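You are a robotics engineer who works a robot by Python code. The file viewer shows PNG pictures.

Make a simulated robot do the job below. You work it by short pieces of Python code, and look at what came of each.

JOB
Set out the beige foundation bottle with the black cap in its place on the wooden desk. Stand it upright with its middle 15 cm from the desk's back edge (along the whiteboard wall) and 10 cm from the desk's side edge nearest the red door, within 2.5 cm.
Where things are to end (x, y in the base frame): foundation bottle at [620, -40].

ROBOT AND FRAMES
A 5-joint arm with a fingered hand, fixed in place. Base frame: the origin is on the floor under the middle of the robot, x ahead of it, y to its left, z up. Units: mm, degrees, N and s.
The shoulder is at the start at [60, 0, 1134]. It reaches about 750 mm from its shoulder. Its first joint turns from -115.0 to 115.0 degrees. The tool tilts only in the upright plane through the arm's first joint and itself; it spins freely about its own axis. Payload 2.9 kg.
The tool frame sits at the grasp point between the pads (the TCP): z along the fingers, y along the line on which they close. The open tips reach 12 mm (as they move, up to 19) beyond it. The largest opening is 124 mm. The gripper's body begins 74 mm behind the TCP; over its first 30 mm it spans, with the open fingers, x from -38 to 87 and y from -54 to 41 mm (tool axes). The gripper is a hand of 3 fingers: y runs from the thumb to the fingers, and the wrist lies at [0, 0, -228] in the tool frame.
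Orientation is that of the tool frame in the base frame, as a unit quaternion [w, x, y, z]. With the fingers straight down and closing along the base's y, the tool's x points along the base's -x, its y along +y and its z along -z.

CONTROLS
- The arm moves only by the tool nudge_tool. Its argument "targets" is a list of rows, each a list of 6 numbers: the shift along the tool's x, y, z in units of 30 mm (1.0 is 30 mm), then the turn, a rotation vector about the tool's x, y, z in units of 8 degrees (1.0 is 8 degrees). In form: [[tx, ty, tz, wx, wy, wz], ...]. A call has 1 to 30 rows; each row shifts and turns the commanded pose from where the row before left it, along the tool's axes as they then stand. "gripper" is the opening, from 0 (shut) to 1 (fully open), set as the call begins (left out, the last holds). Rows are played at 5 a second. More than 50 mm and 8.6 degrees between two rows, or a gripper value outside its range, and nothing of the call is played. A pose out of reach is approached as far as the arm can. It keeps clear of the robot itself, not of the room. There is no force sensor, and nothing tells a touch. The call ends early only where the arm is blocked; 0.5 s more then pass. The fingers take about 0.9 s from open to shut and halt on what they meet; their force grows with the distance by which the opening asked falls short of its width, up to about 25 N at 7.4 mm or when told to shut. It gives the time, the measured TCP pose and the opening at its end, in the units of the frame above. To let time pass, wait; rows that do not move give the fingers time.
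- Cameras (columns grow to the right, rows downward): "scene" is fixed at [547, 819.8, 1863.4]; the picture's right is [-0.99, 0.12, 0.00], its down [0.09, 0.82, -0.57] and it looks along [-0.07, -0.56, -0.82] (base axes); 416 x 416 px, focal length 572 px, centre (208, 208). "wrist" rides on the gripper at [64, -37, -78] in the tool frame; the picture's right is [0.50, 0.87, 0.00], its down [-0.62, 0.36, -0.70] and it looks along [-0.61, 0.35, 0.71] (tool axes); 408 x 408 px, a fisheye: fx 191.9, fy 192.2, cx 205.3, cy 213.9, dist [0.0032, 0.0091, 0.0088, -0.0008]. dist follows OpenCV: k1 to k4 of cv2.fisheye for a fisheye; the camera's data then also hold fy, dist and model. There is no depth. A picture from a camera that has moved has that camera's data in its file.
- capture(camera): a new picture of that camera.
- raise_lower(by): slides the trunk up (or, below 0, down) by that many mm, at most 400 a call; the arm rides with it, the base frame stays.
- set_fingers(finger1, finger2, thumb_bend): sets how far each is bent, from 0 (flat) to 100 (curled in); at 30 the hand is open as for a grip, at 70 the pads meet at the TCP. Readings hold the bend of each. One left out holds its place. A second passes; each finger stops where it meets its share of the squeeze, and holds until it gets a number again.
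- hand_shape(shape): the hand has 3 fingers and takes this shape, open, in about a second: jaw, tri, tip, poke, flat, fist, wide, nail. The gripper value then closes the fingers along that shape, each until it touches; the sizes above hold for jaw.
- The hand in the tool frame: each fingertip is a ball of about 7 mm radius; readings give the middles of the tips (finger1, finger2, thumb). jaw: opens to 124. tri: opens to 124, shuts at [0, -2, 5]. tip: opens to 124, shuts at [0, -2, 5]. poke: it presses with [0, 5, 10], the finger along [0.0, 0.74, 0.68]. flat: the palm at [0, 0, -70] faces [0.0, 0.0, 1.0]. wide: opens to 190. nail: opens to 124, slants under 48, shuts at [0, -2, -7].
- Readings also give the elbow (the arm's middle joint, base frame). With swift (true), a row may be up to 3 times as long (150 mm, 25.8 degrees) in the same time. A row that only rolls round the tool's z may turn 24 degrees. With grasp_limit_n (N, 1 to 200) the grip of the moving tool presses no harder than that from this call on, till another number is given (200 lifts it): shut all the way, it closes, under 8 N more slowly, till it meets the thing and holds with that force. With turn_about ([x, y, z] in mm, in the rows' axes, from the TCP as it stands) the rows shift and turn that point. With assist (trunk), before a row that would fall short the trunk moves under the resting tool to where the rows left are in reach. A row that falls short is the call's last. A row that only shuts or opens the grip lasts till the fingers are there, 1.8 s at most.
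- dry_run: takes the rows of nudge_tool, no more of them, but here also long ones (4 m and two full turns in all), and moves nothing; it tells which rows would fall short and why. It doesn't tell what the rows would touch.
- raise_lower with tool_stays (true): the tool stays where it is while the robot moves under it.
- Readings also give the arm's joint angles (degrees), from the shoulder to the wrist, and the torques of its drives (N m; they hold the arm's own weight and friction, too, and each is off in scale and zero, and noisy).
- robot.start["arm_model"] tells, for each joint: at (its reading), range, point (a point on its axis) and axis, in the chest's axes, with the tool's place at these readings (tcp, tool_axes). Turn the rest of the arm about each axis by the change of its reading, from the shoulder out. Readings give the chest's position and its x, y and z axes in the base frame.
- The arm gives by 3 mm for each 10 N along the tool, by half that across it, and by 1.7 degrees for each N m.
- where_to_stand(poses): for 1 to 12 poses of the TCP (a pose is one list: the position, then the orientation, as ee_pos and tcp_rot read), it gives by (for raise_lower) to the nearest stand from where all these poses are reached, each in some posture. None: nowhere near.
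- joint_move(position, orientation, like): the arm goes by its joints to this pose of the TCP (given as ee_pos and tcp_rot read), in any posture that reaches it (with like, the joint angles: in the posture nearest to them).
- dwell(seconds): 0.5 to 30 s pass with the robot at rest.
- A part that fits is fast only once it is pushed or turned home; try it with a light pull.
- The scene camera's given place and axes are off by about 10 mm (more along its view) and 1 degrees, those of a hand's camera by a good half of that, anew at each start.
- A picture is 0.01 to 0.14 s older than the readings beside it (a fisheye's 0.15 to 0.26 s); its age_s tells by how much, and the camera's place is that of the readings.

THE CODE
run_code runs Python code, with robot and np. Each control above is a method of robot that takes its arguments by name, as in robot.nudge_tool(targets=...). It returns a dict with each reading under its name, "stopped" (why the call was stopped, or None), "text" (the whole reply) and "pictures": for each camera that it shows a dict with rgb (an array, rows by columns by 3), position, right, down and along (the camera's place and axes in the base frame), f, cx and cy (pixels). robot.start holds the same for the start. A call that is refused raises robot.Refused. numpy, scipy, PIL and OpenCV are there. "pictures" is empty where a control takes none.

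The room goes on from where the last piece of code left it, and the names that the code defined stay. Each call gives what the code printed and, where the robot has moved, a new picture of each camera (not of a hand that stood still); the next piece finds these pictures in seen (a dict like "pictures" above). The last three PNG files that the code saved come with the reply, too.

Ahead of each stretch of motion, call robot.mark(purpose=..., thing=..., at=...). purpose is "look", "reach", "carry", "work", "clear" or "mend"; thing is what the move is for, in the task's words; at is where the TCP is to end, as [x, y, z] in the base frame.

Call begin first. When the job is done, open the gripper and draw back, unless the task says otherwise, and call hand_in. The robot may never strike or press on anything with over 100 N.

Request:
begin()

```text
The code runs in /workdir/runs/start0.
t: 0.0
ee_pos: [317.4, -217.5, 947.7]
tcp_rot: [-0.001, 0.0, 1.0, 0.001]
width: 123.9
shape: jaw
bend: [30.0, 30.0, 30.0]
fingertips: [[58.7, 34.3, 5.2], [-58.7, 33.2, 5.3], [0.4, -69.7, 5.5]]
joint angles: [40.3, 34.9, 0.0, 115.2, 0.0, 29.8, -130.2]
joint torques: [-0.43, -8.34, -0.11, -1.83, 0.03, 0.04, -0.15]
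elbow: [210.9, -124.4, 1353.4]
trunk travel left (down, up): [-675.0, 315.0]
chest position: [0.1, 0.5, 1134.3]
chest axes: [[1.0, -0.0002, -0.0003], [0.0002, 1.0, -0.0001], [0.0003, 0.0001, 1.0]]
at 0 s; pictures: scene, wrist
```

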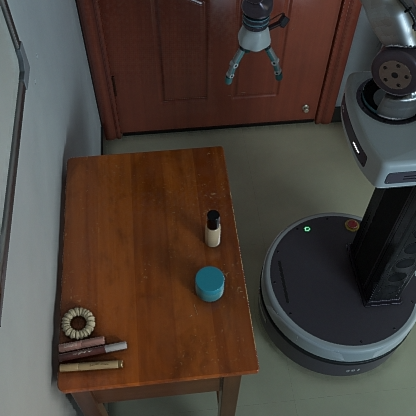

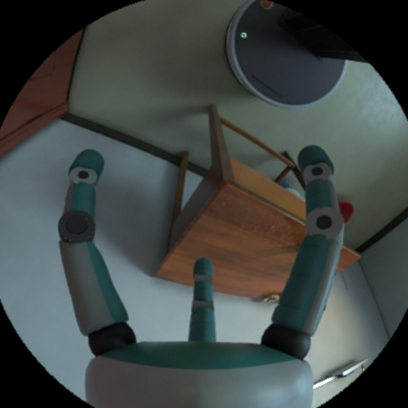

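```python
from PIL import Image
import json
s=robot.start
for k,v in s.items():
    if k not in('pictures',): print(k, v)
for c,p in s['pictures'].items():
    print(c,{k:v for k,v in p.items() if k!='rgb'})
im=Image.fromarray(s['pictures']['scene']['rgb'])
im.resize((1248,1248),Image.LANCZOS).save('scene.png')
im.crop((180,190,260,310)).resize((800,1200),Image.BICUBIC).save('crop.png')
Image.fromarray(s['pictures']['wrist']['rgb']).resize((1224,1224),Image.LANCZOS).save('wrist.png')
```

```text
stopped None
text t: 0.0
ee_pos: [317.4, -217.5, 947.7]
tcp_rot: [-0.001, 0.0, 1.0, 0.001]
width: 123.9
shape: jaw
bend: [30.0, 30.0, 30.0]
fingertips: [[58.7, 34.3, 5.2], [-58.7, 33.2, 5.3], [0.4, -69.7, 5.5]]
joint angles: [40.3, 34.9, 0.0, 115.2, 0.0, 29.8, -130.2]
joint torques: [-0.43, -8.34, -0.11, -1.83, 0.03, 0.04, -0.15]
elbow: [210.9, -124.4, 1353.4]
trunk travel left (down, up): [-675.0, 315.0]
chest position: [0.1, 0.5, 1134.3]
chest axes: [[1.0, -0.0002, -0.0003], [0.0002, 1.0, -0.0001], [0.0003, 0.0001, 1.0]]
t 0.0
ee_pos [317.4, -217.5, 947.7]
tcp_rot [-0.001, 0.0, 1.0, 0.001]
width 123.9
shape jaw
bend [30.0, 30.0, 30.0]
fingertips [[58.7, 34.3, 5.2], [-58.7, 33.2, 5.3], [0.4, -69.7, 5.5]]
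joint angles [40.3, 34.9, 0.0, 115.2, 0.0, 29.8, -130.2]
joint torques [-0.43, -8.34, -0.11, -1.83, 0.03, 0.04, -0.15]
elbow [210.9, -124.4, 1353.4]
trunk travel left (down, up) [-675.0, 315.0]
chest position [0.1, 0.5, 1134.3]
chest axes [[1.0, -0.0002, -0.0003], [0.0002, 1.0, -0.0001], [0.0003, 0.0001, 1.0]]
arm_model {'at': [40.25, 34.95, 0.0, 115.23, 0.0, 29.82, -130.24], 'range': [[-112.0, 112.0], [-18.0, 155.0], [0.0, 0.0], [2.0, 147.0], [0.0, 0.0], [-115.0, 115.0], [-172.0, 172.0]], 'point': [[59.7, -0.1, -99.9], [59.7, -0.2, 0.1], [98.2, -32.8, 72.4], [208.7, -126.4, 222.1], [258.0, -168.1, 175.7], [316.4, -217.5, 42.2], [316.4, -217.5, -27.8]], 'axis': [[0.0003, 0.0001, -1.0], [0.6461, 0.7632, 0.0003], [0.0, 0.0, 0.0], [0.6461, 0.7632, 0.0003], [0.0, 0.0, 0.0], [0.6461, 0.7632, 0.0003], [0.0003, 0.0001, -1.0]], 'slides': [False, False, False, False, False, False, False], 'tcp': [316.5, -217.5, -185.9], 'tool_axes': [[-1.0, 0.0002, -0.0003], [0.0002, 1.0, 0.0001], [0.0003, 0.0001, -1.0]]}
scene {'position': array([ 547. ,  819.8, 1863.4]), 'right': array([-0.9933,  0.1153,  0.    ]), 'down': array([ 0.0949,  0.818 , -0.5673]), 'along': array([-0.0654, -0.5636, -0.8235]), 'f': 571.5, 'cx': 208.0, 'cy': 208.0, 'age_s': 0.054}
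wrist {'position': array([ 252.3, -252.3, 1026. ]), 'right': array([-4.990e-01,  8.666e-01,  3.000e-04]), 'down': array([0.6181, 0.3555, 0.7011]), 'along': array([ 0.6075,  0.35  , -0.7131]), 'f': 191.9, 'cx': 205.3, 'cy': 213.9, 'fy': 192.2, 'dist': array([ 0.0032,  0.0091,  0.0088, -0.0008]), 'model': 'fisheye', 'age_s': 0.228}
at 0 s; pictures: scene.png, crop.png, wrist.png
```

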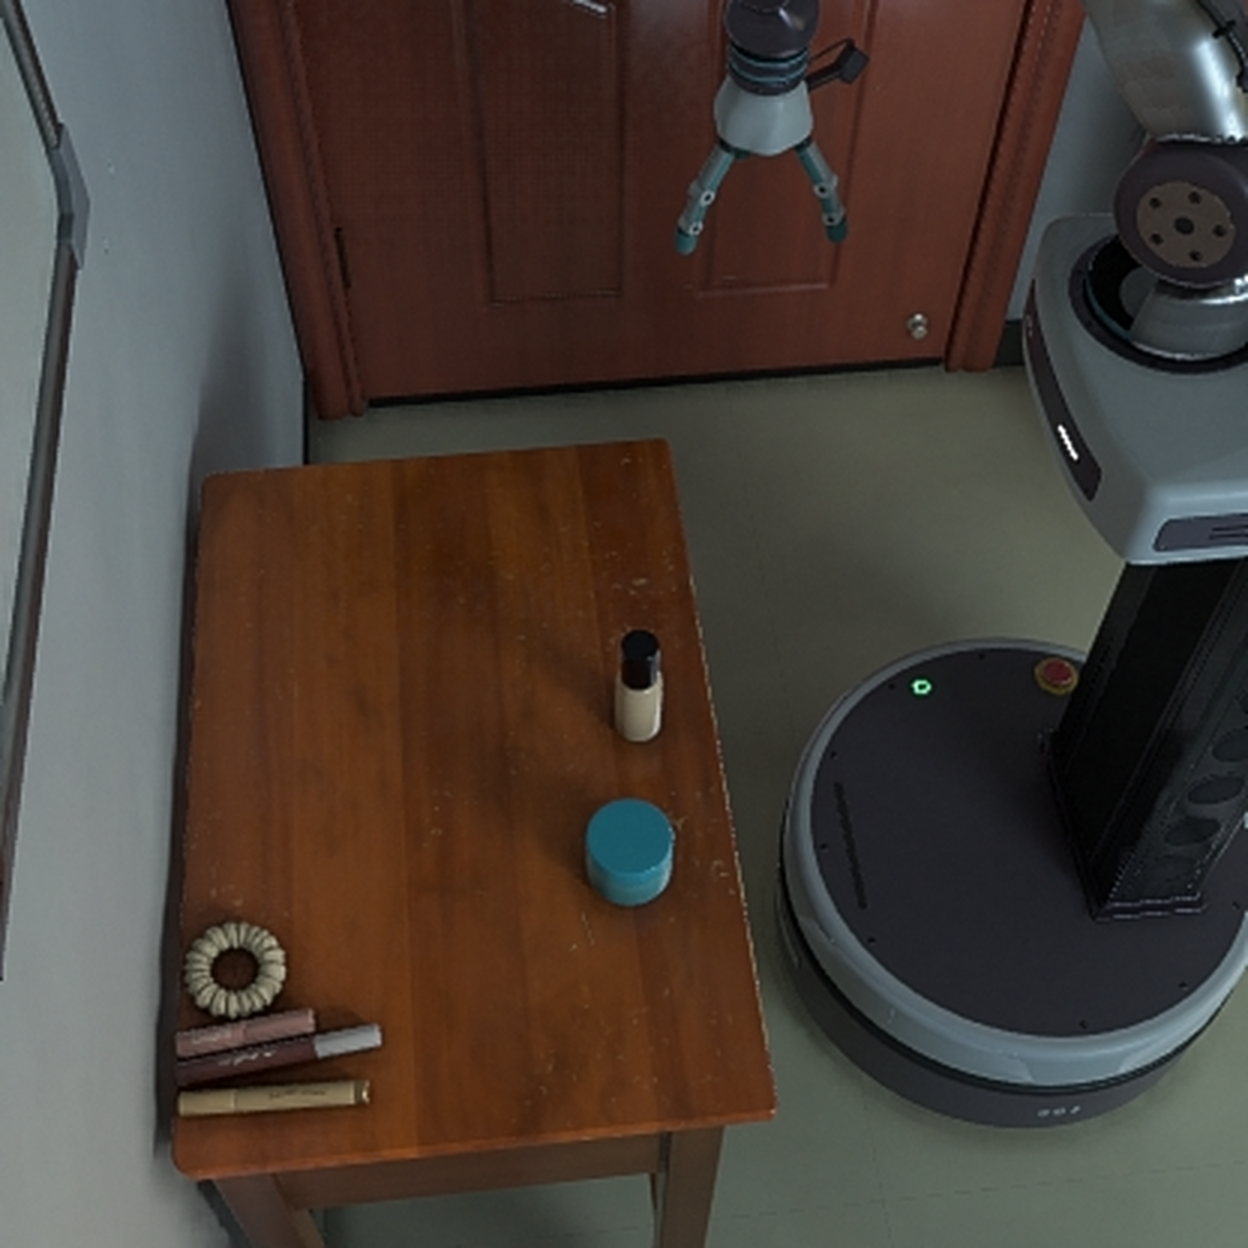

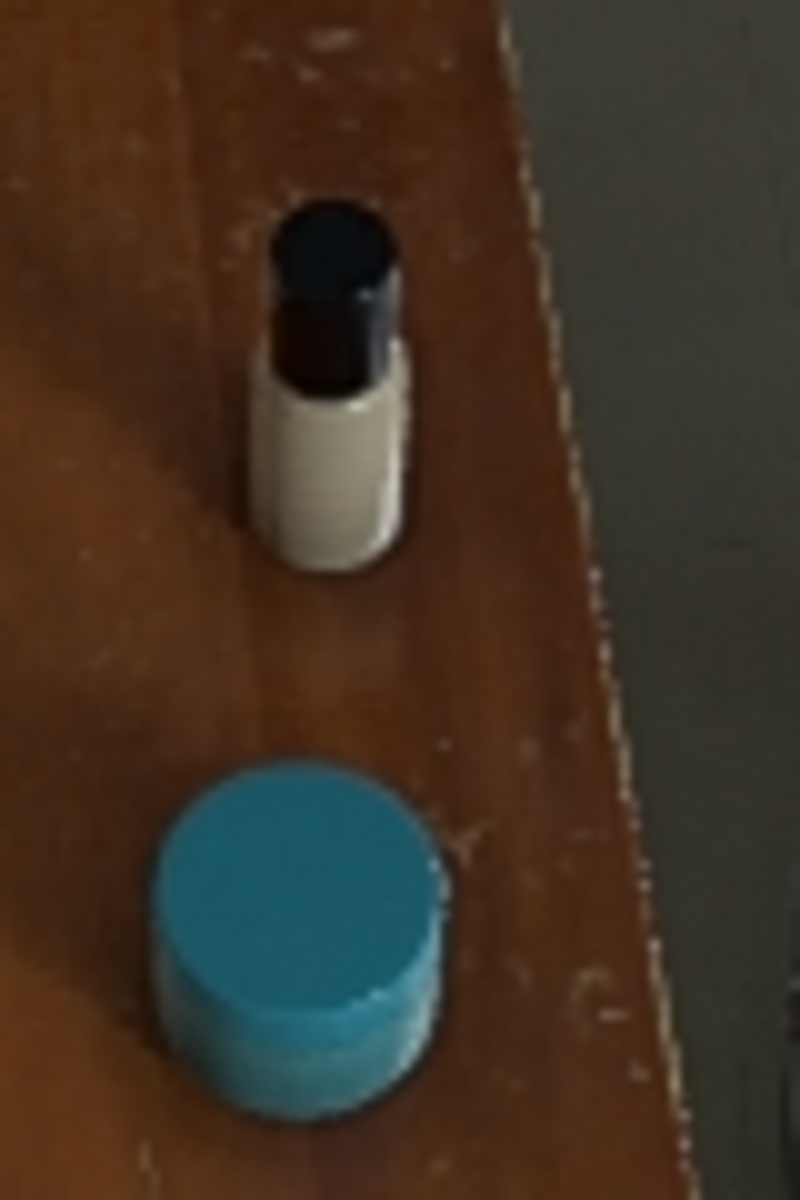

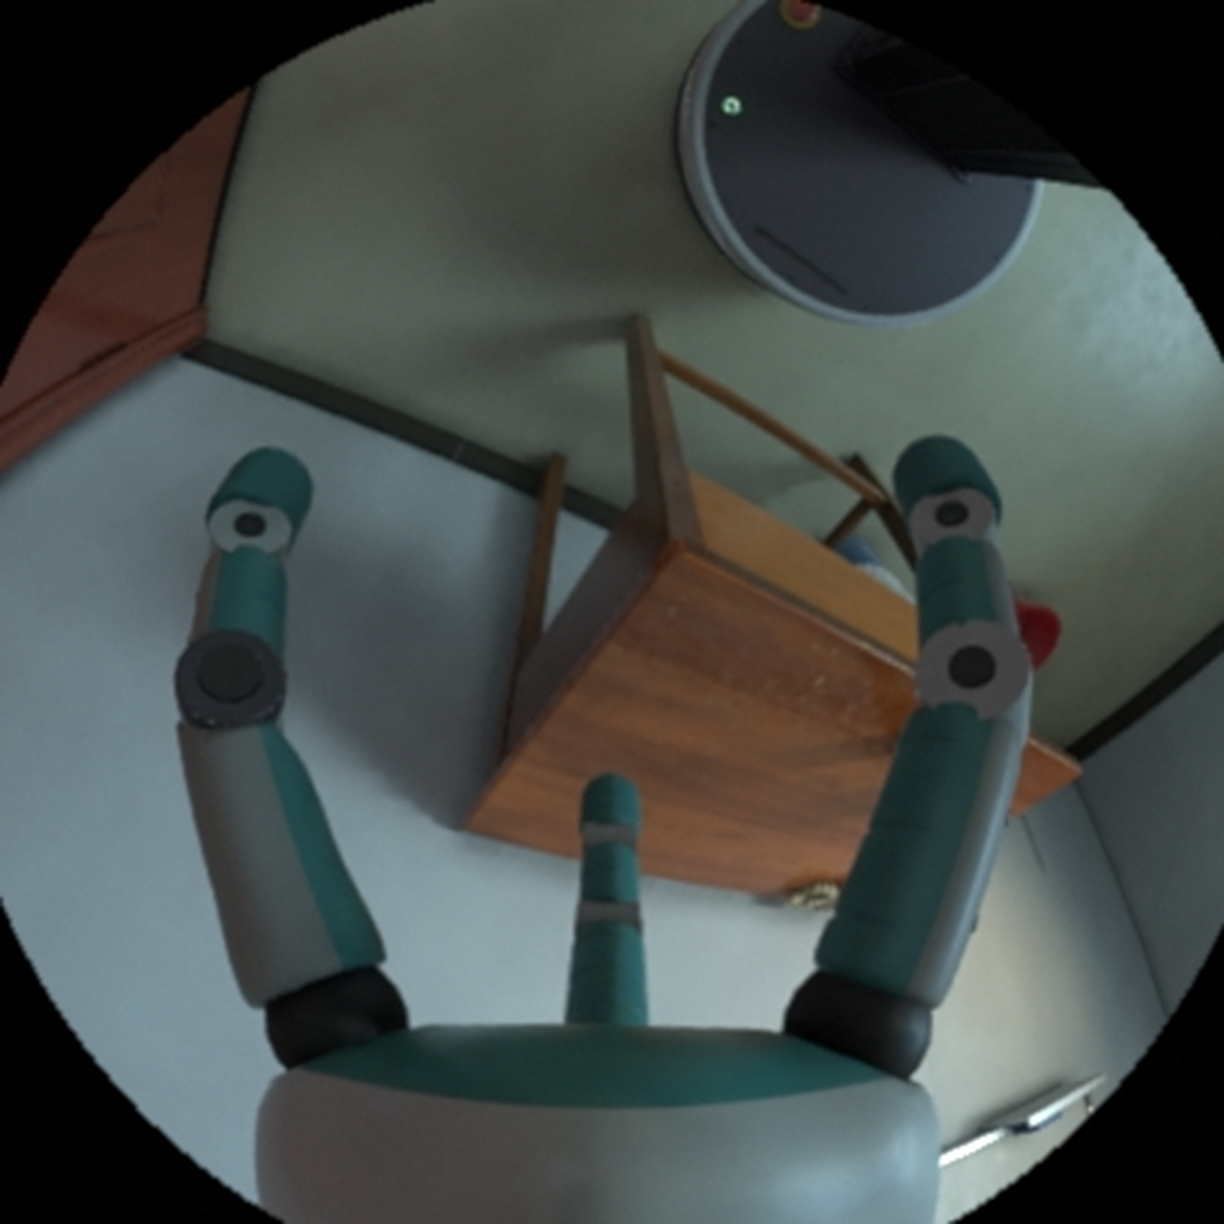

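```python
import cv2
from scipy.spatial.transform import Rotation as Rot
def ray(p,u,v):
    if p.get('model')=='fisheye':
        K=np.array([[p['f'],0,p['cx']],[0,p['fy'],p['cy']],[0,0,1]])
        x,y=(u-p['cx'])/p['f'],(v-p['cy'])/p['fy']
        td=np.hypot(x,y); k=p['dist']; th=td
        for i in range(30):
            th=td/(1+k[0]*th**2+k[1]*th**4+k[2]*th**6+k[3]*th**8)
        d=np.array([np.sin(th)*x/td,np.sin(th)*y/td,np.cos(th)])
    else:
        d=np.array([(u-p['cx'])/p['f'],(v-p['cy'])/p['f'],1])
    w=d[0]*np.array(p['right'])+d[1]*np.array(p['down'])+d[2]*np.array(p['along'])
    return np.array(p['position'],float),w/np.linalg.norm(w)
def proj(p,X):
    d=np.array(X,float)-p['position']
    x,y,z=d@p['right'],d@p['down'],d@p['along']
    if p.get('model')=='fisheye':
        r=np.hypot(x,y); th=np.arctan2(r,z); k=p['dist']
        td=th*(1+k[0]*th**2+k[1]*th**4+k[2]*th**6+k[3]*th**8)
        return np.array([p['cx']+p['f']*td*x/r,p['cy']+p['fy']*td*y/r])
    return np.array([p['cx']+p['f']*x/z,p['cy']+p['f']*y/z])
def tri(rays):
    A=np.zeros((3,3));b=np.zeros(3)
    for o,d in rays:
        M=np.eye(3)-np.outer(d,d);A+=M;b+=M@o
    X=np.linalg.solve(A,b)
    return X,[np.linalg.norm(np.cross(X-o,d)) for o,d in rays]
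def onz(r,z):
    o,d=r; return o+d*(z-o[2])/d[2]
S0=s['pictures']['scene'];W0=s['pictures']['wrist']
c3=lambda u,v:((u+.5)/3-.5,(v+.5)/3-.5)
for a,b in [((667,439),(678,548)),((203,475),(466,826)),((777,1113),(1083,770)),((235,968),(818,897))]:
    print(tri([ray(S0,*c3(*a)),ray(W0,*c3(*b))]))
for z in (700,720,740,760):
    print(z,[onz(ray(S0,*c3(*a)),z).round() for a in [(667,439),(203,475),(777,1113),(173,1172),(638,722),(629,875)]])
# fingertips in scene
Rt=Rot.from_quat(np.roll(s['tcp_rot'],-1)).as_matrix()
for f in s['fingertips']:
    X=np.array(s['ee_pos'])+Rt@np.array(f); print(X,(proj(S0,X)+.5)*3-.5,(proj(W0,X)+.5)*3-.5)
```

```text
(array([ 400.94151108, -126.21424483,  753.31056394]), [np.float64(0.39801349123759977), np.float64(0.3980134912375797)])
(array([ 789.52396847, -124.77448574,  759.15746096]), [np.float64(1.935225441582669), np.float64(1.9352254415826997)])
(array([396.1185258 , 461.93586158, 758.50449114]), [np.float64(9.17908175344456), np.float64(9.179081753444612)])
(array([747.6534438 , 332.03438361, 778.82705734]), [np.float64(8.350289048605417), np.float64(8.350289048605399)])
700 [array([ 394., -172.,  700.]), array([ 804., -178.,  700.]), array([398., 441., 700.]), array([810., 434., 700.]), array([455., 118., 700.]), array([478., 250., 700.])]
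720 [array([ 397., -155.,  720.]), array([ 799., -161.,  720.]), array([400., 448., 720.]), array([805., 441., 720.]), array([457., 130., 720.]), array([479., 260., 720.])]
740 [array([ 400., -138.,  740.]), array([ 795., -143.,  740.]), array([403., 454., 740.]), array([801., 447., 740.]), array([458., 142., 740.]), array([480., 269., 740.])]
760 [array([ 402., -121.,  760.]), array([ 791., -126.,  760.]), array([405., 461., 760.]), array([796., 454., 760.]), array([460., 154., 760.]), array([481., 279., 760.])]
[ 258.68978602 -183.18978602  942.68602043] [843.06790425 209.27751592] [939.87217866 472.08930945]
[ 376.08934902 -184.28934902  942.3490213 ] [694.31343741 220.55991837] [606.76112114 792.08968353]
[ 316.98886142 -287.18886142  942.06142228] [748.69233403 128.59600459] [266.67662879 467.3238902 ]
at 0 s; pictures: none, as the robot has not moved
```

```python
def Rof(q): return Rot.from_quat(np.roll(q,-1)).as_matrix()
Rd=np.diag([-1.,1,-1])
def rows_path(pts,vmax=40,acc=14,R=Rd,vend=None):
    # pts: dense base-frame polyline, constant orientation; trapezoid speed profile
    pts=np.array(pts,float); seg=np.linalg.norm(np.diff(pts,axis=0),axis=1); S=np.r_[0,np.cumsum(seg)]; L=S[-1]
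    n=1
    while True:
        i=np.arange(n); v=np.minimum(np.minimum(acc*(i+1),(vend or acc)*(n-i)),vmax)
        if v.sum()>=L: break
        n+=1
    ss=np.r_[0,np.cumsum(v*L/v.sum())]
    P=np.stack([np.interp(ss,S,pts[:,k]) for k in range(3)],1)
    return [list(R.T@d/30)+[0,0,0] for d in np.diff(P,axis=0)],P
cur=np.array(s['ee_pos'])
goal=np.array([455,137,918.])
rows,P=rows_path([cur,goal])
print(len(rows)); print(robot.dry_run(targets=rows)['text'])
print(robot.where_to_stand(poses=[[457,140,810,0,0,1,0],[620,-40,810,0,0,1,0],[620,-40,930,0,0,1,0],[455,137,918,0,0,1,0]])['text'])
```

```text
12
every row is in reach
fingertips at the last pose, as now bent (base frame): [[395.0, 171.0, 914.0], [513.0, 171.0, 914.0], [454.0, 68.0, 914.0]]
by: None
at 0 s; pictures: scene, wrist
```

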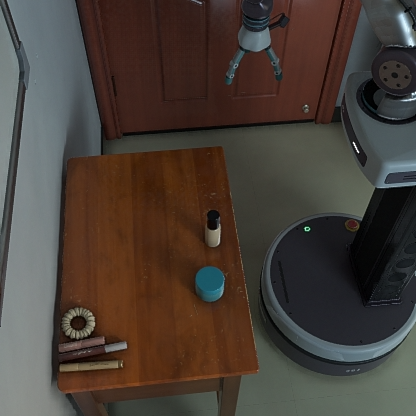

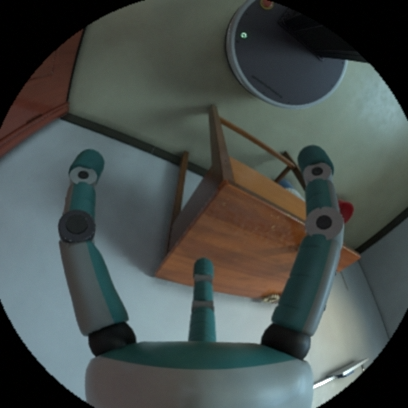

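```python
SH=np.array([60.,0])
def Rpose(p,tilt,spin):
    phi=np.degrees(np.arctan2(p[1]-SH[1],p[0]-SH[0]))
    return Rot.from_euler('z',phi,degrees=True).as_matrix()@Rot.from_euler('y',-tilt,degrees=True).as_matrix()@Rd@Rot.from_euler('z',spin,degrees=True).as_matrix()
def quat(R): return list(np.roll(Rot.from_matrix(R).as_quat(),1))
for t in (12,15,18,20):
    poses=[list(p)+quat(Rpose(p,t,0)) for p in ([457,140,810],[620,-40,808],[620,-40,850],[590,-38,910],[427,127,910])]
    print(t,robot.where_to_stand(poses=poses)['text'])
def plan(way,vmax=40,acc=14,dec=None,R0=None):
    # way: rows of x,y,z,tilt,spin (dense or not); returns nudge rows
    way=np.array(way,float); seg=np.linalg.norm(np.diff(way[:,:3],axis=0),axis=1); S=np.r_[0,np.cumsum(seg)]; L=S[-1]
    n=1
    while True:
        i=np.arange(n); v=np.minimum(np.minimum(acc*(i+1),(dec or acc)*(n-i)),vmax)
        if v.sum()>=L: break
        n+=1
    ss=np.r_[0,np.cumsum(v*L/v.sum())]
    Q=np.stack([np.interp(ss,S,way[:,k]) for k in range(5)],1)
    Rs=[Rpose(q[:3],q[3],q[4]) for q in Q]
    if R0 is not None: Rs[0]=R0
    rows=[]
    for a in range(n):
        rows.append([float(x) for x in np.r_[Rs[a].T@(Q[a+1,:3]-Q[a,:3])/30,np.degrees(Rot.from_matrix(Rs[a].T@Rs[a+1]).as_rotvec())/8]])
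    return rows,Q
TILT=17
phi0=np.degrees(np.arctan2(cur[1],cur[0]-60))
pre=[427,127,910,TILT,0]
rows,Q=plan([list(cur)+[0,phi0],pre],R0=Rof(s['tcp_rot']))
print(np.round(rows,2)); print(robot.dry_run(targets=rows)['text'])
rest,_=plan([pre,[457,138,810,TILT,0],[457,138,850,TILT,0],[620,-40,850,TILT,0],[620,-40,805,TILT,0]],vmax=45,acc=45)
print(len(rows+rest),robot.dry_run(targets=rows+rest)['text'])
```

```text
12 by: None
15 by: None
18 by: -100.0
20 by: 0.0
[[-0.14  0.44  0.05  0.07 -0.08 -0.08]
 [-0.29  0.88  0.09  0.09 -0.14 -0.19]
 [-0.45  1.25  0.13  0.09 -0.22 -0.32]
 [-0.5   1.23  0.12  0.05 -0.24 -0.35]
 [-0.55  1.2   0.13  0.   -0.26 -0.35]
 [-0.61  1.18  0.15 -0.04 -0.26 -0.33]
 [-0.65  1.15  0.18 -0.08 -0.27 -0.28]
 [-0.69  1.12  0.22 -0.12 -0.26 -0.21]
 [-0.71  1.09  0.27 -0.14 -0.25 -0.13]
 [-0.5   0.75  0.22 -0.11 -0.17 -0.04]
 [-0.25  0.37  0.12 -0.06 -0.08 -0.01]]
every row is in reach
fingertips at the last pose, as now bent (base frame): [[364.0, 141.0, 888.0], [470.0, 178.0, 922.0], [450.0, 62.0, 905.0]]
21 every row is in reach
fingertips at the last pose, as now bent (base frame): [[567.0, -2.0, 783.0], [680.0, -10.0, 818.0], [616.0, -109.0, 801.0]]
at 0 s; pictures: scene, wrist
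```

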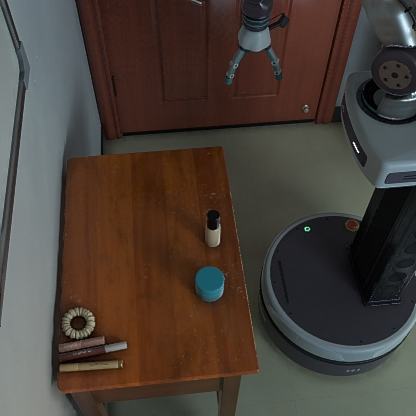

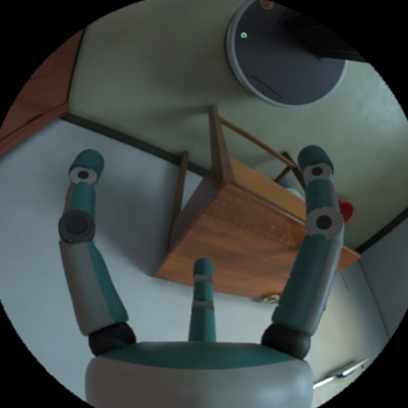

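```python
TILT=19
pre=[424,126,910,TILT,0]
rows,Q=plan([list(cur)+[0,phi0],pre],R0=Rof(s['tcp_rot']))
robot.mark(purpose="reach",thing="foundation bottle",at=pre[:3])
r1=robot.nudge_tool(targets=rows)
print(r1['text'])
```

```text
t: 3.2
ee_pos: [422.4, 127.8, 910.9]
tcp_rot: [0.162, -0.163, 0.973, 0.027]
width: 123.9
shape: jaw
bend: [30.0, 30.0, 30.0]
fingertips: [[58.7, 34.3, 5.2], [-58.7, 33.2, 5.3], [0.4, -69.7, 5.5]]
joint angles: [-19.2, 40.7, 0.0, 123.6, 0.0, -3.2, -89.9]
joint torques: [-0.39, -8.84, -0.23, -1.15, 0.06, -0.16, -0.16]
elbow: [265.6, 72.6, 1335.4]
joints allow a turn about the tool's z of: [260.0, -80.0]
trunk travel left (down, up): [-675.0, 315.0]
chest position: [0.7, 2.5, 1134.5]
chest axes: [[1.0, 0.0, -0.0006], [0.0, 1.0, -0.0016], [0.0006, 0.0016, 1.0]]
at 3 s; pictures: scene, wrist
```

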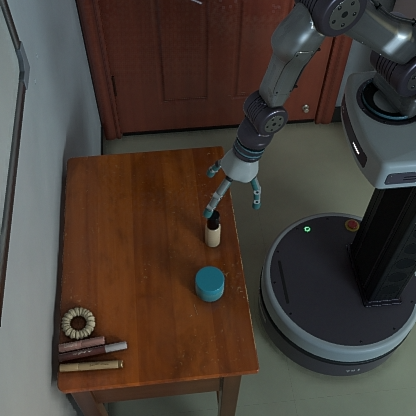

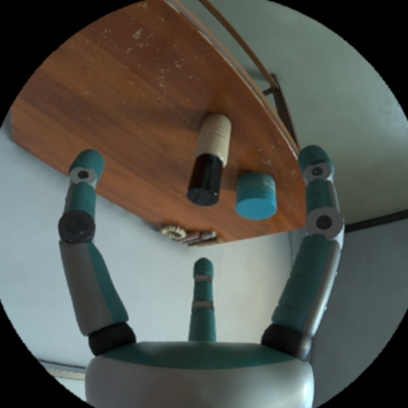

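```python
S1=seen['scene'];W1=seen['wrist']
print({k:v for k,v in W1.items() if k!='rgb'})
def crop(p,box,sc,name,g=1.0,pts=()):
    a=(255*(p['rgb']/255.)**g).astype(np.uint8)
    im=Image.fromarray(a).crop(box).resize(((box[2]-box[0])*sc,(box[3]-box[1])*sc),Image.BICUBIC)
    from PIL import ImageDraw
    d=ImageDraw.Draw(im)
    for u,v in pts:
        x,y=(u-box[0]+.5)*sc,(v-box[1]+.5)*sc
        d.ellipse([x-1.5,y-1.5,x+1.5,y+1.5],fill=(255,0,0))
    im.save(name)
crop(S1,(190,140,280,260),10,'a.png',.7)
crop(W1,(170,100,290,230),9,'b.png',.7)
crop(W1,(0,0,408,408),3,'c.png',.7)
R1=Rof(r1['tcp_rot'])
for f in r1['fingertips']:
    X=np.array(r1['ee_pos'])+R1@np.array(f); print(X,proj(S1,X),proj(W1,X))
```

```text
{'position': array([354. ,  65.5, 963.8]), 'right': array([-0.7302,  0.664 , -0.1608]), 'down': array([0.222 , 0.4532, 0.8634]), 'along': array([ 0.6461,  0.5947, -0.4784]), 'f': 191.9, 'cx': 205.3, 'cy': 213.9, 'fy': 192.2, 'dist': array([ 0.0032,  0.0091,  0.0088, -0.0008]), 'model': 'fisheye', 'age_s': 0.25}
[360.3147558  142.67444732 886.95436847] [259.21901324 199.57137316] [317.1958522  156.95953522]
[465.70670318 177.8472384  924.89369101] [211.3746523  207.79071535] [204.45079648 264.11047927]
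[446.43953849  62.36025367 905.58585003] [213.87005557 167.89921099] [ 90.76557096 154.53978998]
at 3 s; pictures: a.png, b.png, c.png
```

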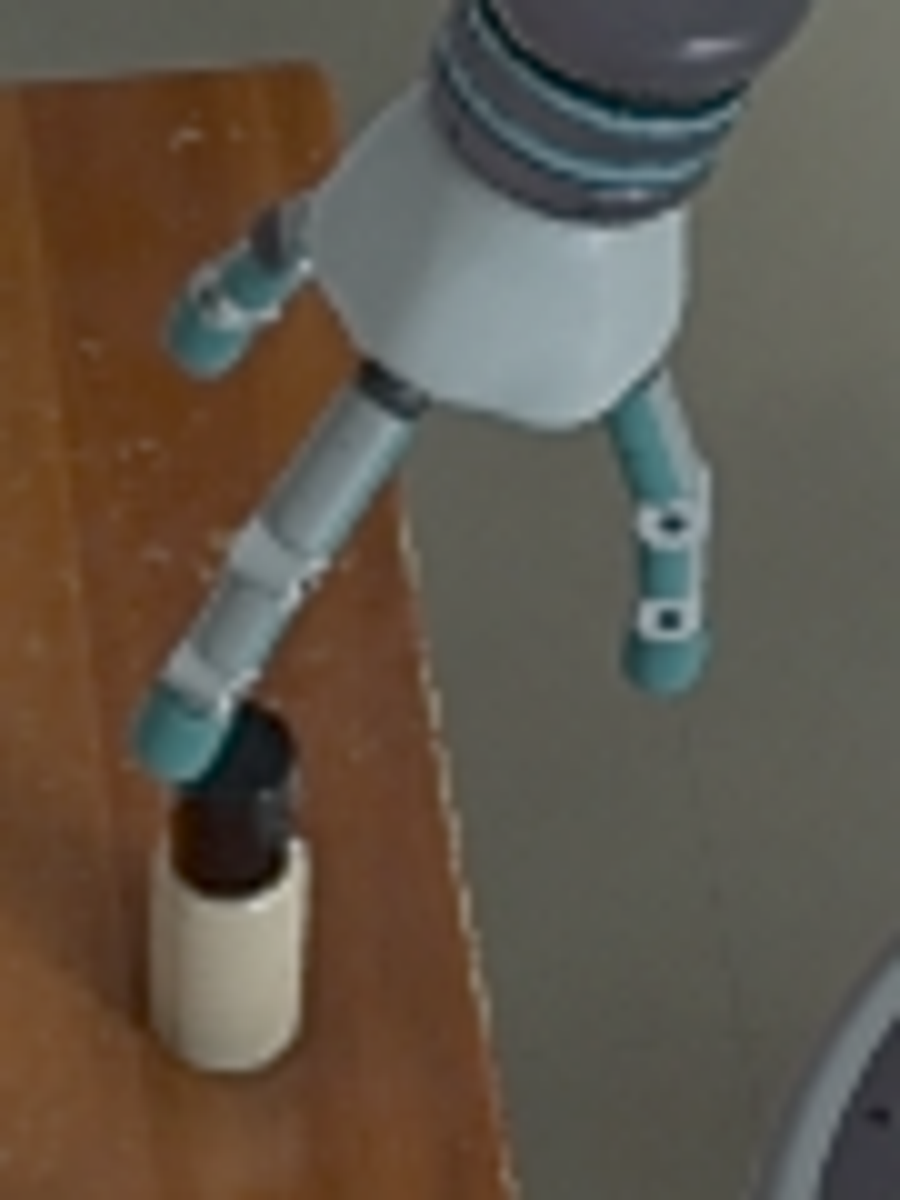

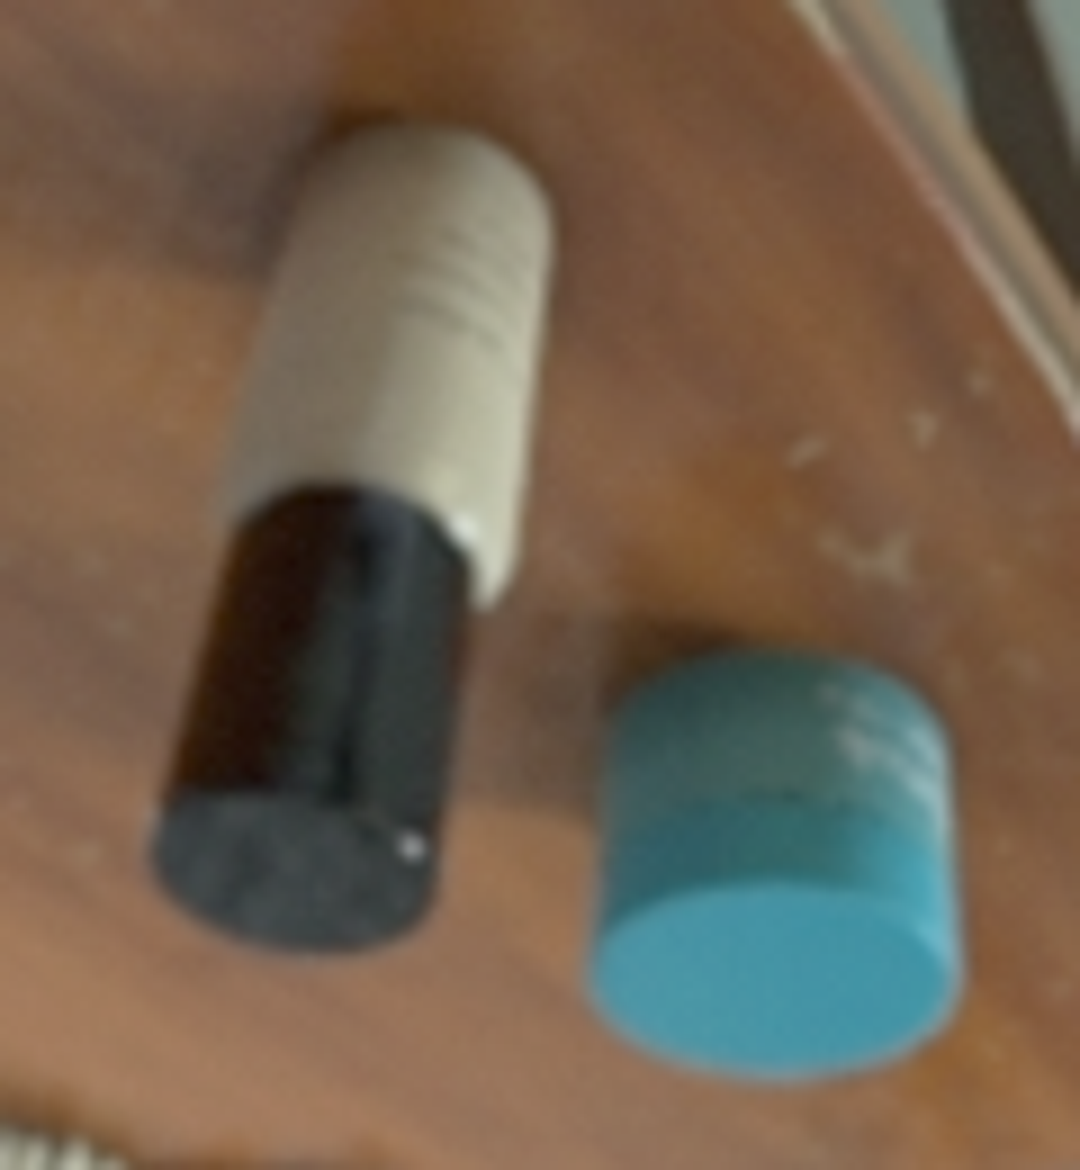

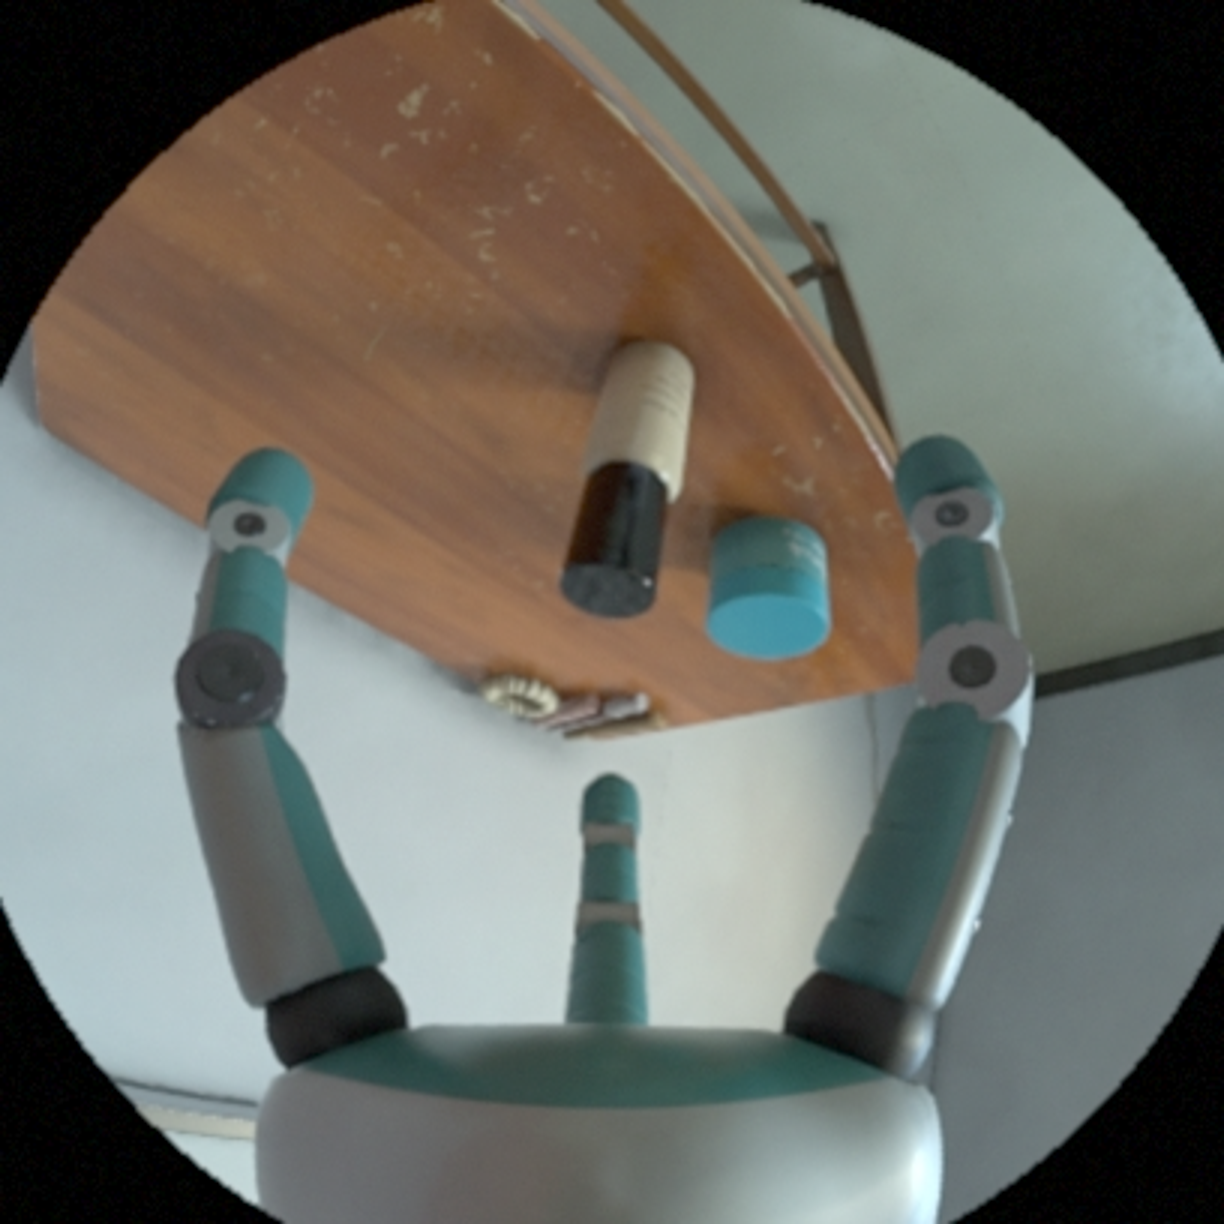

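```python
from scipy.optimize import least_squares
def adj(p,e):
    B=np.stack([p['right'],p['down'],p['along']],1); B2=B@Rot.from_rotvec(np.radians(e[3:])).as_matrix()
    q=dict(p); q['position']=np.array(p['position'])+B@e[:3]; q['right'],q['down'],q['along']=B2.T; return q
def tips(r): 
    R=Rof(r['tcp_rot']); return [np.array(r['ee_pos'])+R@np.array(f) for f in r['fingertips']]
T0,T1=tips(s),tips(r1)
c3=lambda u,v:(u/3-.5,v/3-.5)
known=[('S',T0[0],c3(836,231),.8),('S',T0[1],c3(686,241),.8),('S',T1[0],(256,205.5),.7),('S',T1[1],(207,214),.7),('S',T1[2],(210,174),.7),
 ('W1',T1[0],c3(941,474),2.5),('W1',T1[1],c3(610,797),1.5),('W1',T1[2],c3(272,484),2.5)]
obs={'cap':[('S',(213,214.5),.5),('W1',(202.3,196.4),.7)],
'jar':[('S',(209.3,278),.5),('W1',(255.6,208.4),.7)],
'base':[('S',(212.3,240.7),1),('W1',(217,123.4),2)],
'fd':[('S',c3(668,438),.8),('W0',c3(678,548),1.2)],
'bd':[('S',c3(203,475),.8),('W0',c3(466,826),1),('W1',c3(40,425),1.5)],
'ff':[('S',c3(777,1113),.8),('W0',c3(1083,770),1)],
'scr':[('S',c3(640,583),.7),('W1',c3(412,102),1.2)],
'tie':[('S',c3(235,968),.8),('W1',c3(520,697),1)]}
names=list(obs)
def cams(x): return {'S':adj(S0,x[:6]),'W0':adj(W0,x[6:12]),'W1':adj(W1,x[6:12])}
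def res(x):
    C=cams(x); out=list(x[:6]/np.array([7,7,12,.8,.8,.8]))+list(x[6:12]/np.array([4,4,6,.5,.5,.5]))
    for c,X,uv,sg in known: out+=list((proj(C[c],X)-uv)/sg)
    P={n:x[13+3*i:16+3*i] for i,n in enumerate(names)}
    for n in names:
        for c,uv,sg in obs[n]: out+=list((proj(C[c],P[n])-uv)/sg)
    for n in('base','fd','bd','ff','scr'): out.append((P[n][2]-x[12])/1.)
    out+=list((P['cap'][:2]-P['base'][:2])/.7)
    return np.array(out)
C={'S':S0,'W0':W0,'W1':W1}
x0=np.r_[np.zeros(12),756,np.concatenate([tri([ray(C[c],*uv) for c,uv,_ in obs[n]])[0] for n in names])]
sol=least_squares(res,x0); x=sol.x
sd=np.sqrt(np.diag(np.linalg.inv(sol.jac.T@sol.jac)))
print(x[:13].round(2),sd[12],2*sol.cost,len(sol.fun)-len(x))
for i,n in enumerate(names): print(n,x[13+3*i:16+3*i].round(1),sd[13+3*i:16+3*i].round(1))
print(sol.fun.round(1))
```

```text
[ 2.8000e+00 -1.1800e+00 -1.0500e+00  5.3000e-01  2.6000e-01 -5.1000e-01
  2.5100e+00 -2.4500e+00 -3.0200e+00 -6.0000e-01 -4.6000e-01  6.8000e-01
  7.7106e+02] 2.1718864254330605 15.273707234211255 32
cap [450.4 149.  877.7] [1.  1.  1.1]
jar [470.5 266.8 820.6] [1.3 1.5 1.6]
base [450.4 149.  771.4] [1.2 1.2 2.3]
fd [ 392.  -132.7  770.8] [1.8 2.  2.2]
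bd [ 780.6 -131.3  770.8] [3.  3.1 2.3]
ff [394.2 452.3 770.9] [2.2 2.7 2.3]
scr [435.1  18.2 771.4] [1.4 1.8 2.3]
tie [743.4 320.1 786. ] [2.8 2.6 3.5]
[ 0.4 -0.2 -0.1  0.7  0.3 -0.6  0.6 -0.6 -0.5 -1.2 -0.9  1.4 -0.3 -0.2
  0.4 -0.3 -1.   0.5  0.5 -0.5  0.5 -0.3 -0.5  0.7  0.6 -0.8  0.1 -0.1
 -0.1  0.  -0.1  0.   0.2  0.1 -0.2  0.  -0.1  0.6  0.1 -0.7  0.2 -0.3
  0.1  0.4  0.3 -0.  -0.2  1.2 -0.  -0.1  0.2 -0.1 -0.2  0.6 -0.8  0.4
  0.2 -0.6  0.1  0.1 -0.1  0.   0.3 -0.2 -0.3 -0.1  0.3 -0.1  0. ]
at 3 s; pictures: none, as the robot has not moved
```

```python
ES,EW=x[:6].copy(),x[6:12].copy(); ZD=771.
B=np.array([450.4,149,ZD])
def model(B,ax=np.array([0,0,1.]),rb=16.5,hb=70,rc=12.6,H=106.5):
    u=np.cross(ax,[1,0,0]);u/=np.linalg.norm(u);v=np.cross(ax,u)
    return [B+ax*h+r*(np.cos(a)*u+np.sin(a)*v) for h,r in((0,rb),(hb,rb),(hb,rc),(H,rc)) for a in np.linspace(0,2*np.pi,40)]
crop(S0,(195,200,235,255),18,'a.png',.7,[proj(adj(S0,ES),X) for X in model(B)])
crop(W1,(175,100,245,215),9,'b.png',.7,[proj(adj(W1,EW),X) for X in model(B)])
```

```text
at 3 s; pictures: a.png, b.png
```

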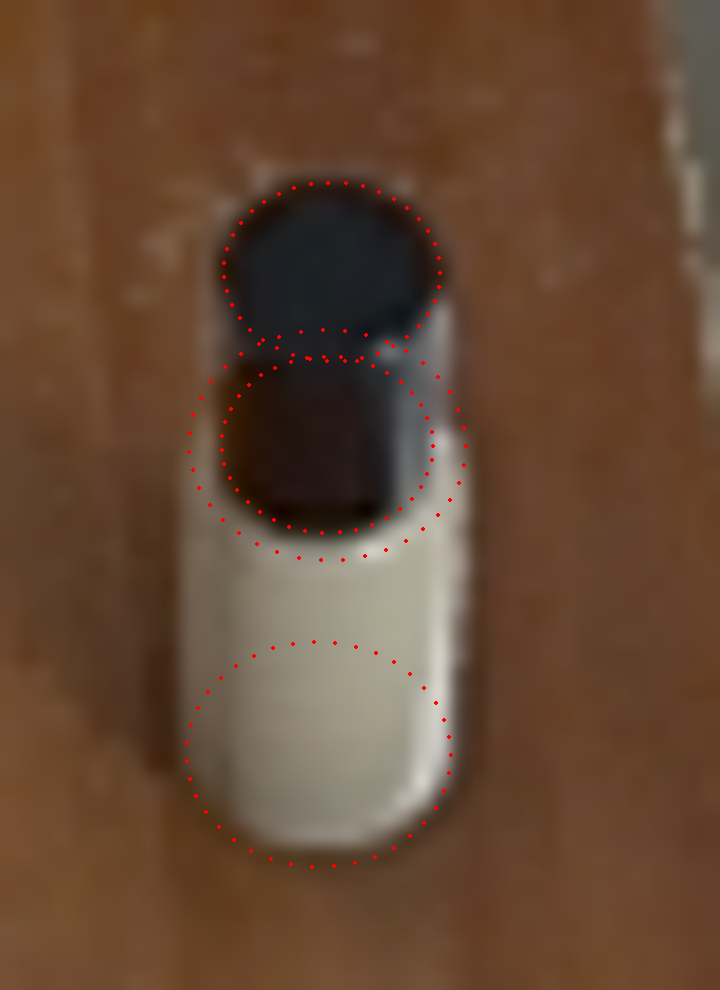

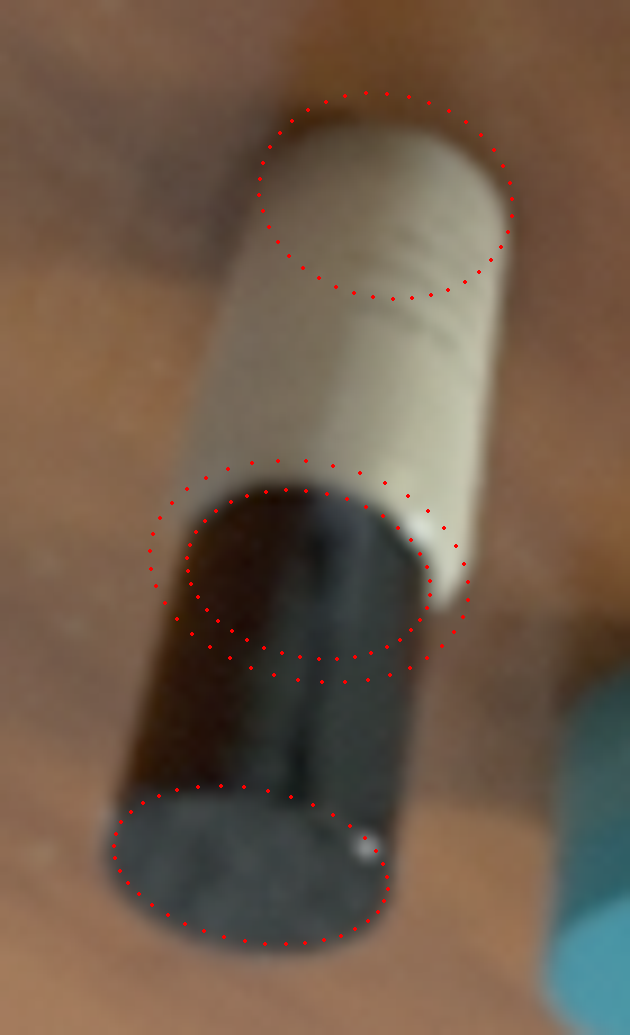

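```python
SPIN=-30
def state(r):
    p=np.array(r['ee_pos']);R=Rof(r['tcp_rot']);z=R[:,2]
    tilt=np.degrees(np.arccos(-z[2])); M=Rpose(p,tilt,0).T@R
    return list(p)+[tilt,np.degrees(np.arctan2(M[1,0],M[0,0]))]
st=state(r1);print(st)
G=[447.6,147.8,833.5,TILT,SPIN]
rows,Q=plan([st,[437,140,888,TILT,-15],[444,146,858,TILT,-27],G],vmax=17,acc=8,dec=6,R0=R1)
print(np.round(rows,2)); print(robot.dry_run(targets=rows)['text'])
robot.mark(purpose="reach",thing="foundation bottle",at=G[:3])
r2=robot.nudge_tool(targets=rows,gripper=0.66)
print(r2['text']); print(state(r2)); print(np.round(tips(r2),1))
```

```text
[np.float64(422.4), np.float64(127.8), np.float64(910.9), np.float64(18.902961418477783), np.float64(0.3806076654293893)]
[[-0.08  0.06  0.23 -0.03 -0.   -0.51]
 [-0.16  0.1   0.45 -0.02 -0.01 -1.01]
 [-0.08  0.07  0.5  -0.01 -0.01 -0.92]
 [ 0.01  0.06  0.52 -0.01 -0.   -0.78]
 [ 0.04  0.05  0.52 -0.   -0.   -0.5 ]
 [ 0.05  0.03  0.36 -0.   -0.   -0.17]
 [ 0.03  0.02  0.18 -0.   -0.   -0.09]]
every row is in reach
fingertips at the last pose, as now bent (base frame): [[390.0, 124.0, 805.0], [459.0, 213.0, 839.0], [502.0, 102.0, 839.0]]
t: 5.0
ee_pos: [448.9, 147.4, 831.9]
tcp_rot: [0.164, -0.424, 0.891, -0.015]
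width: 80.8
shape: jaw
bend: [44.0, 44.0, 45.0]
fingertips: [[40.9, 24.0, 5.3], [-40.9, 24.0, 5.0], [-0.5, -46.0, 4.7]]
joint angles: [-20.5, 57.4, 0.0, 111.8, 0.0, -8.1, -120.4]
joint torques: [-0.67, -9.85, -0.07, -0.88, 0.07, -0.25, -0.16]
elbow: [309.3, 91.5, 1262.6]
joints allow a turn about the tool's z of: [290.0, -50.0]
trunk travel left (down, up): [-675.0, 315.0]
chest position: [1.0, 2.6, 1134.5]
chest axes: [[1.0, 0.0, -0.0009], [0.0, 1.0, -0.0017], [0.0009, 0.0017, 1.0]]
[np.float64(448.9), np.float64(147.4), np.float64(831.9), np.float64(18.950381072909327), np.float64(-30.168025797770607)]
[[408.5 132.3 811.5]
 [456.4 194.4 834.6]
 [485.1 118.9 835.2]]
at 5 s; pictures: scene, wrist
```

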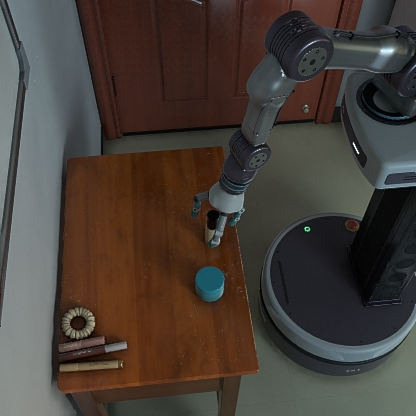

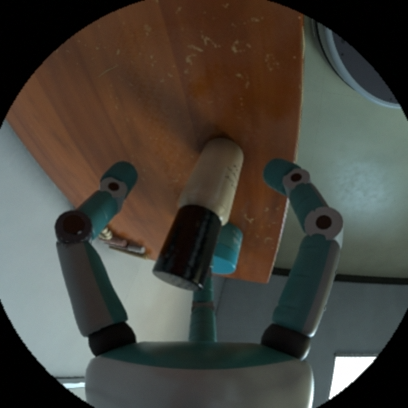

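```python
S2,W2=seen['scene'],seen['wrist']
B=np.array([450.4,149,774.])
mk=lambda B,ax=np.array([0,0,1.]):model(B,ax,16.5,66,12.9,103.5)
crop(W2,(90,120,320,310),5,'b.png',.7,[proj(adj(W2,EW),X) for X in mk(B)+tips(r2)])
crop(S2,(180,170,260,260),12,'a.png',.7,[proj(adj(S2,ES),X) for X in mk(B)+tips(r2)])
```

```text
at 5 s; pictures: b.png, a.png
```

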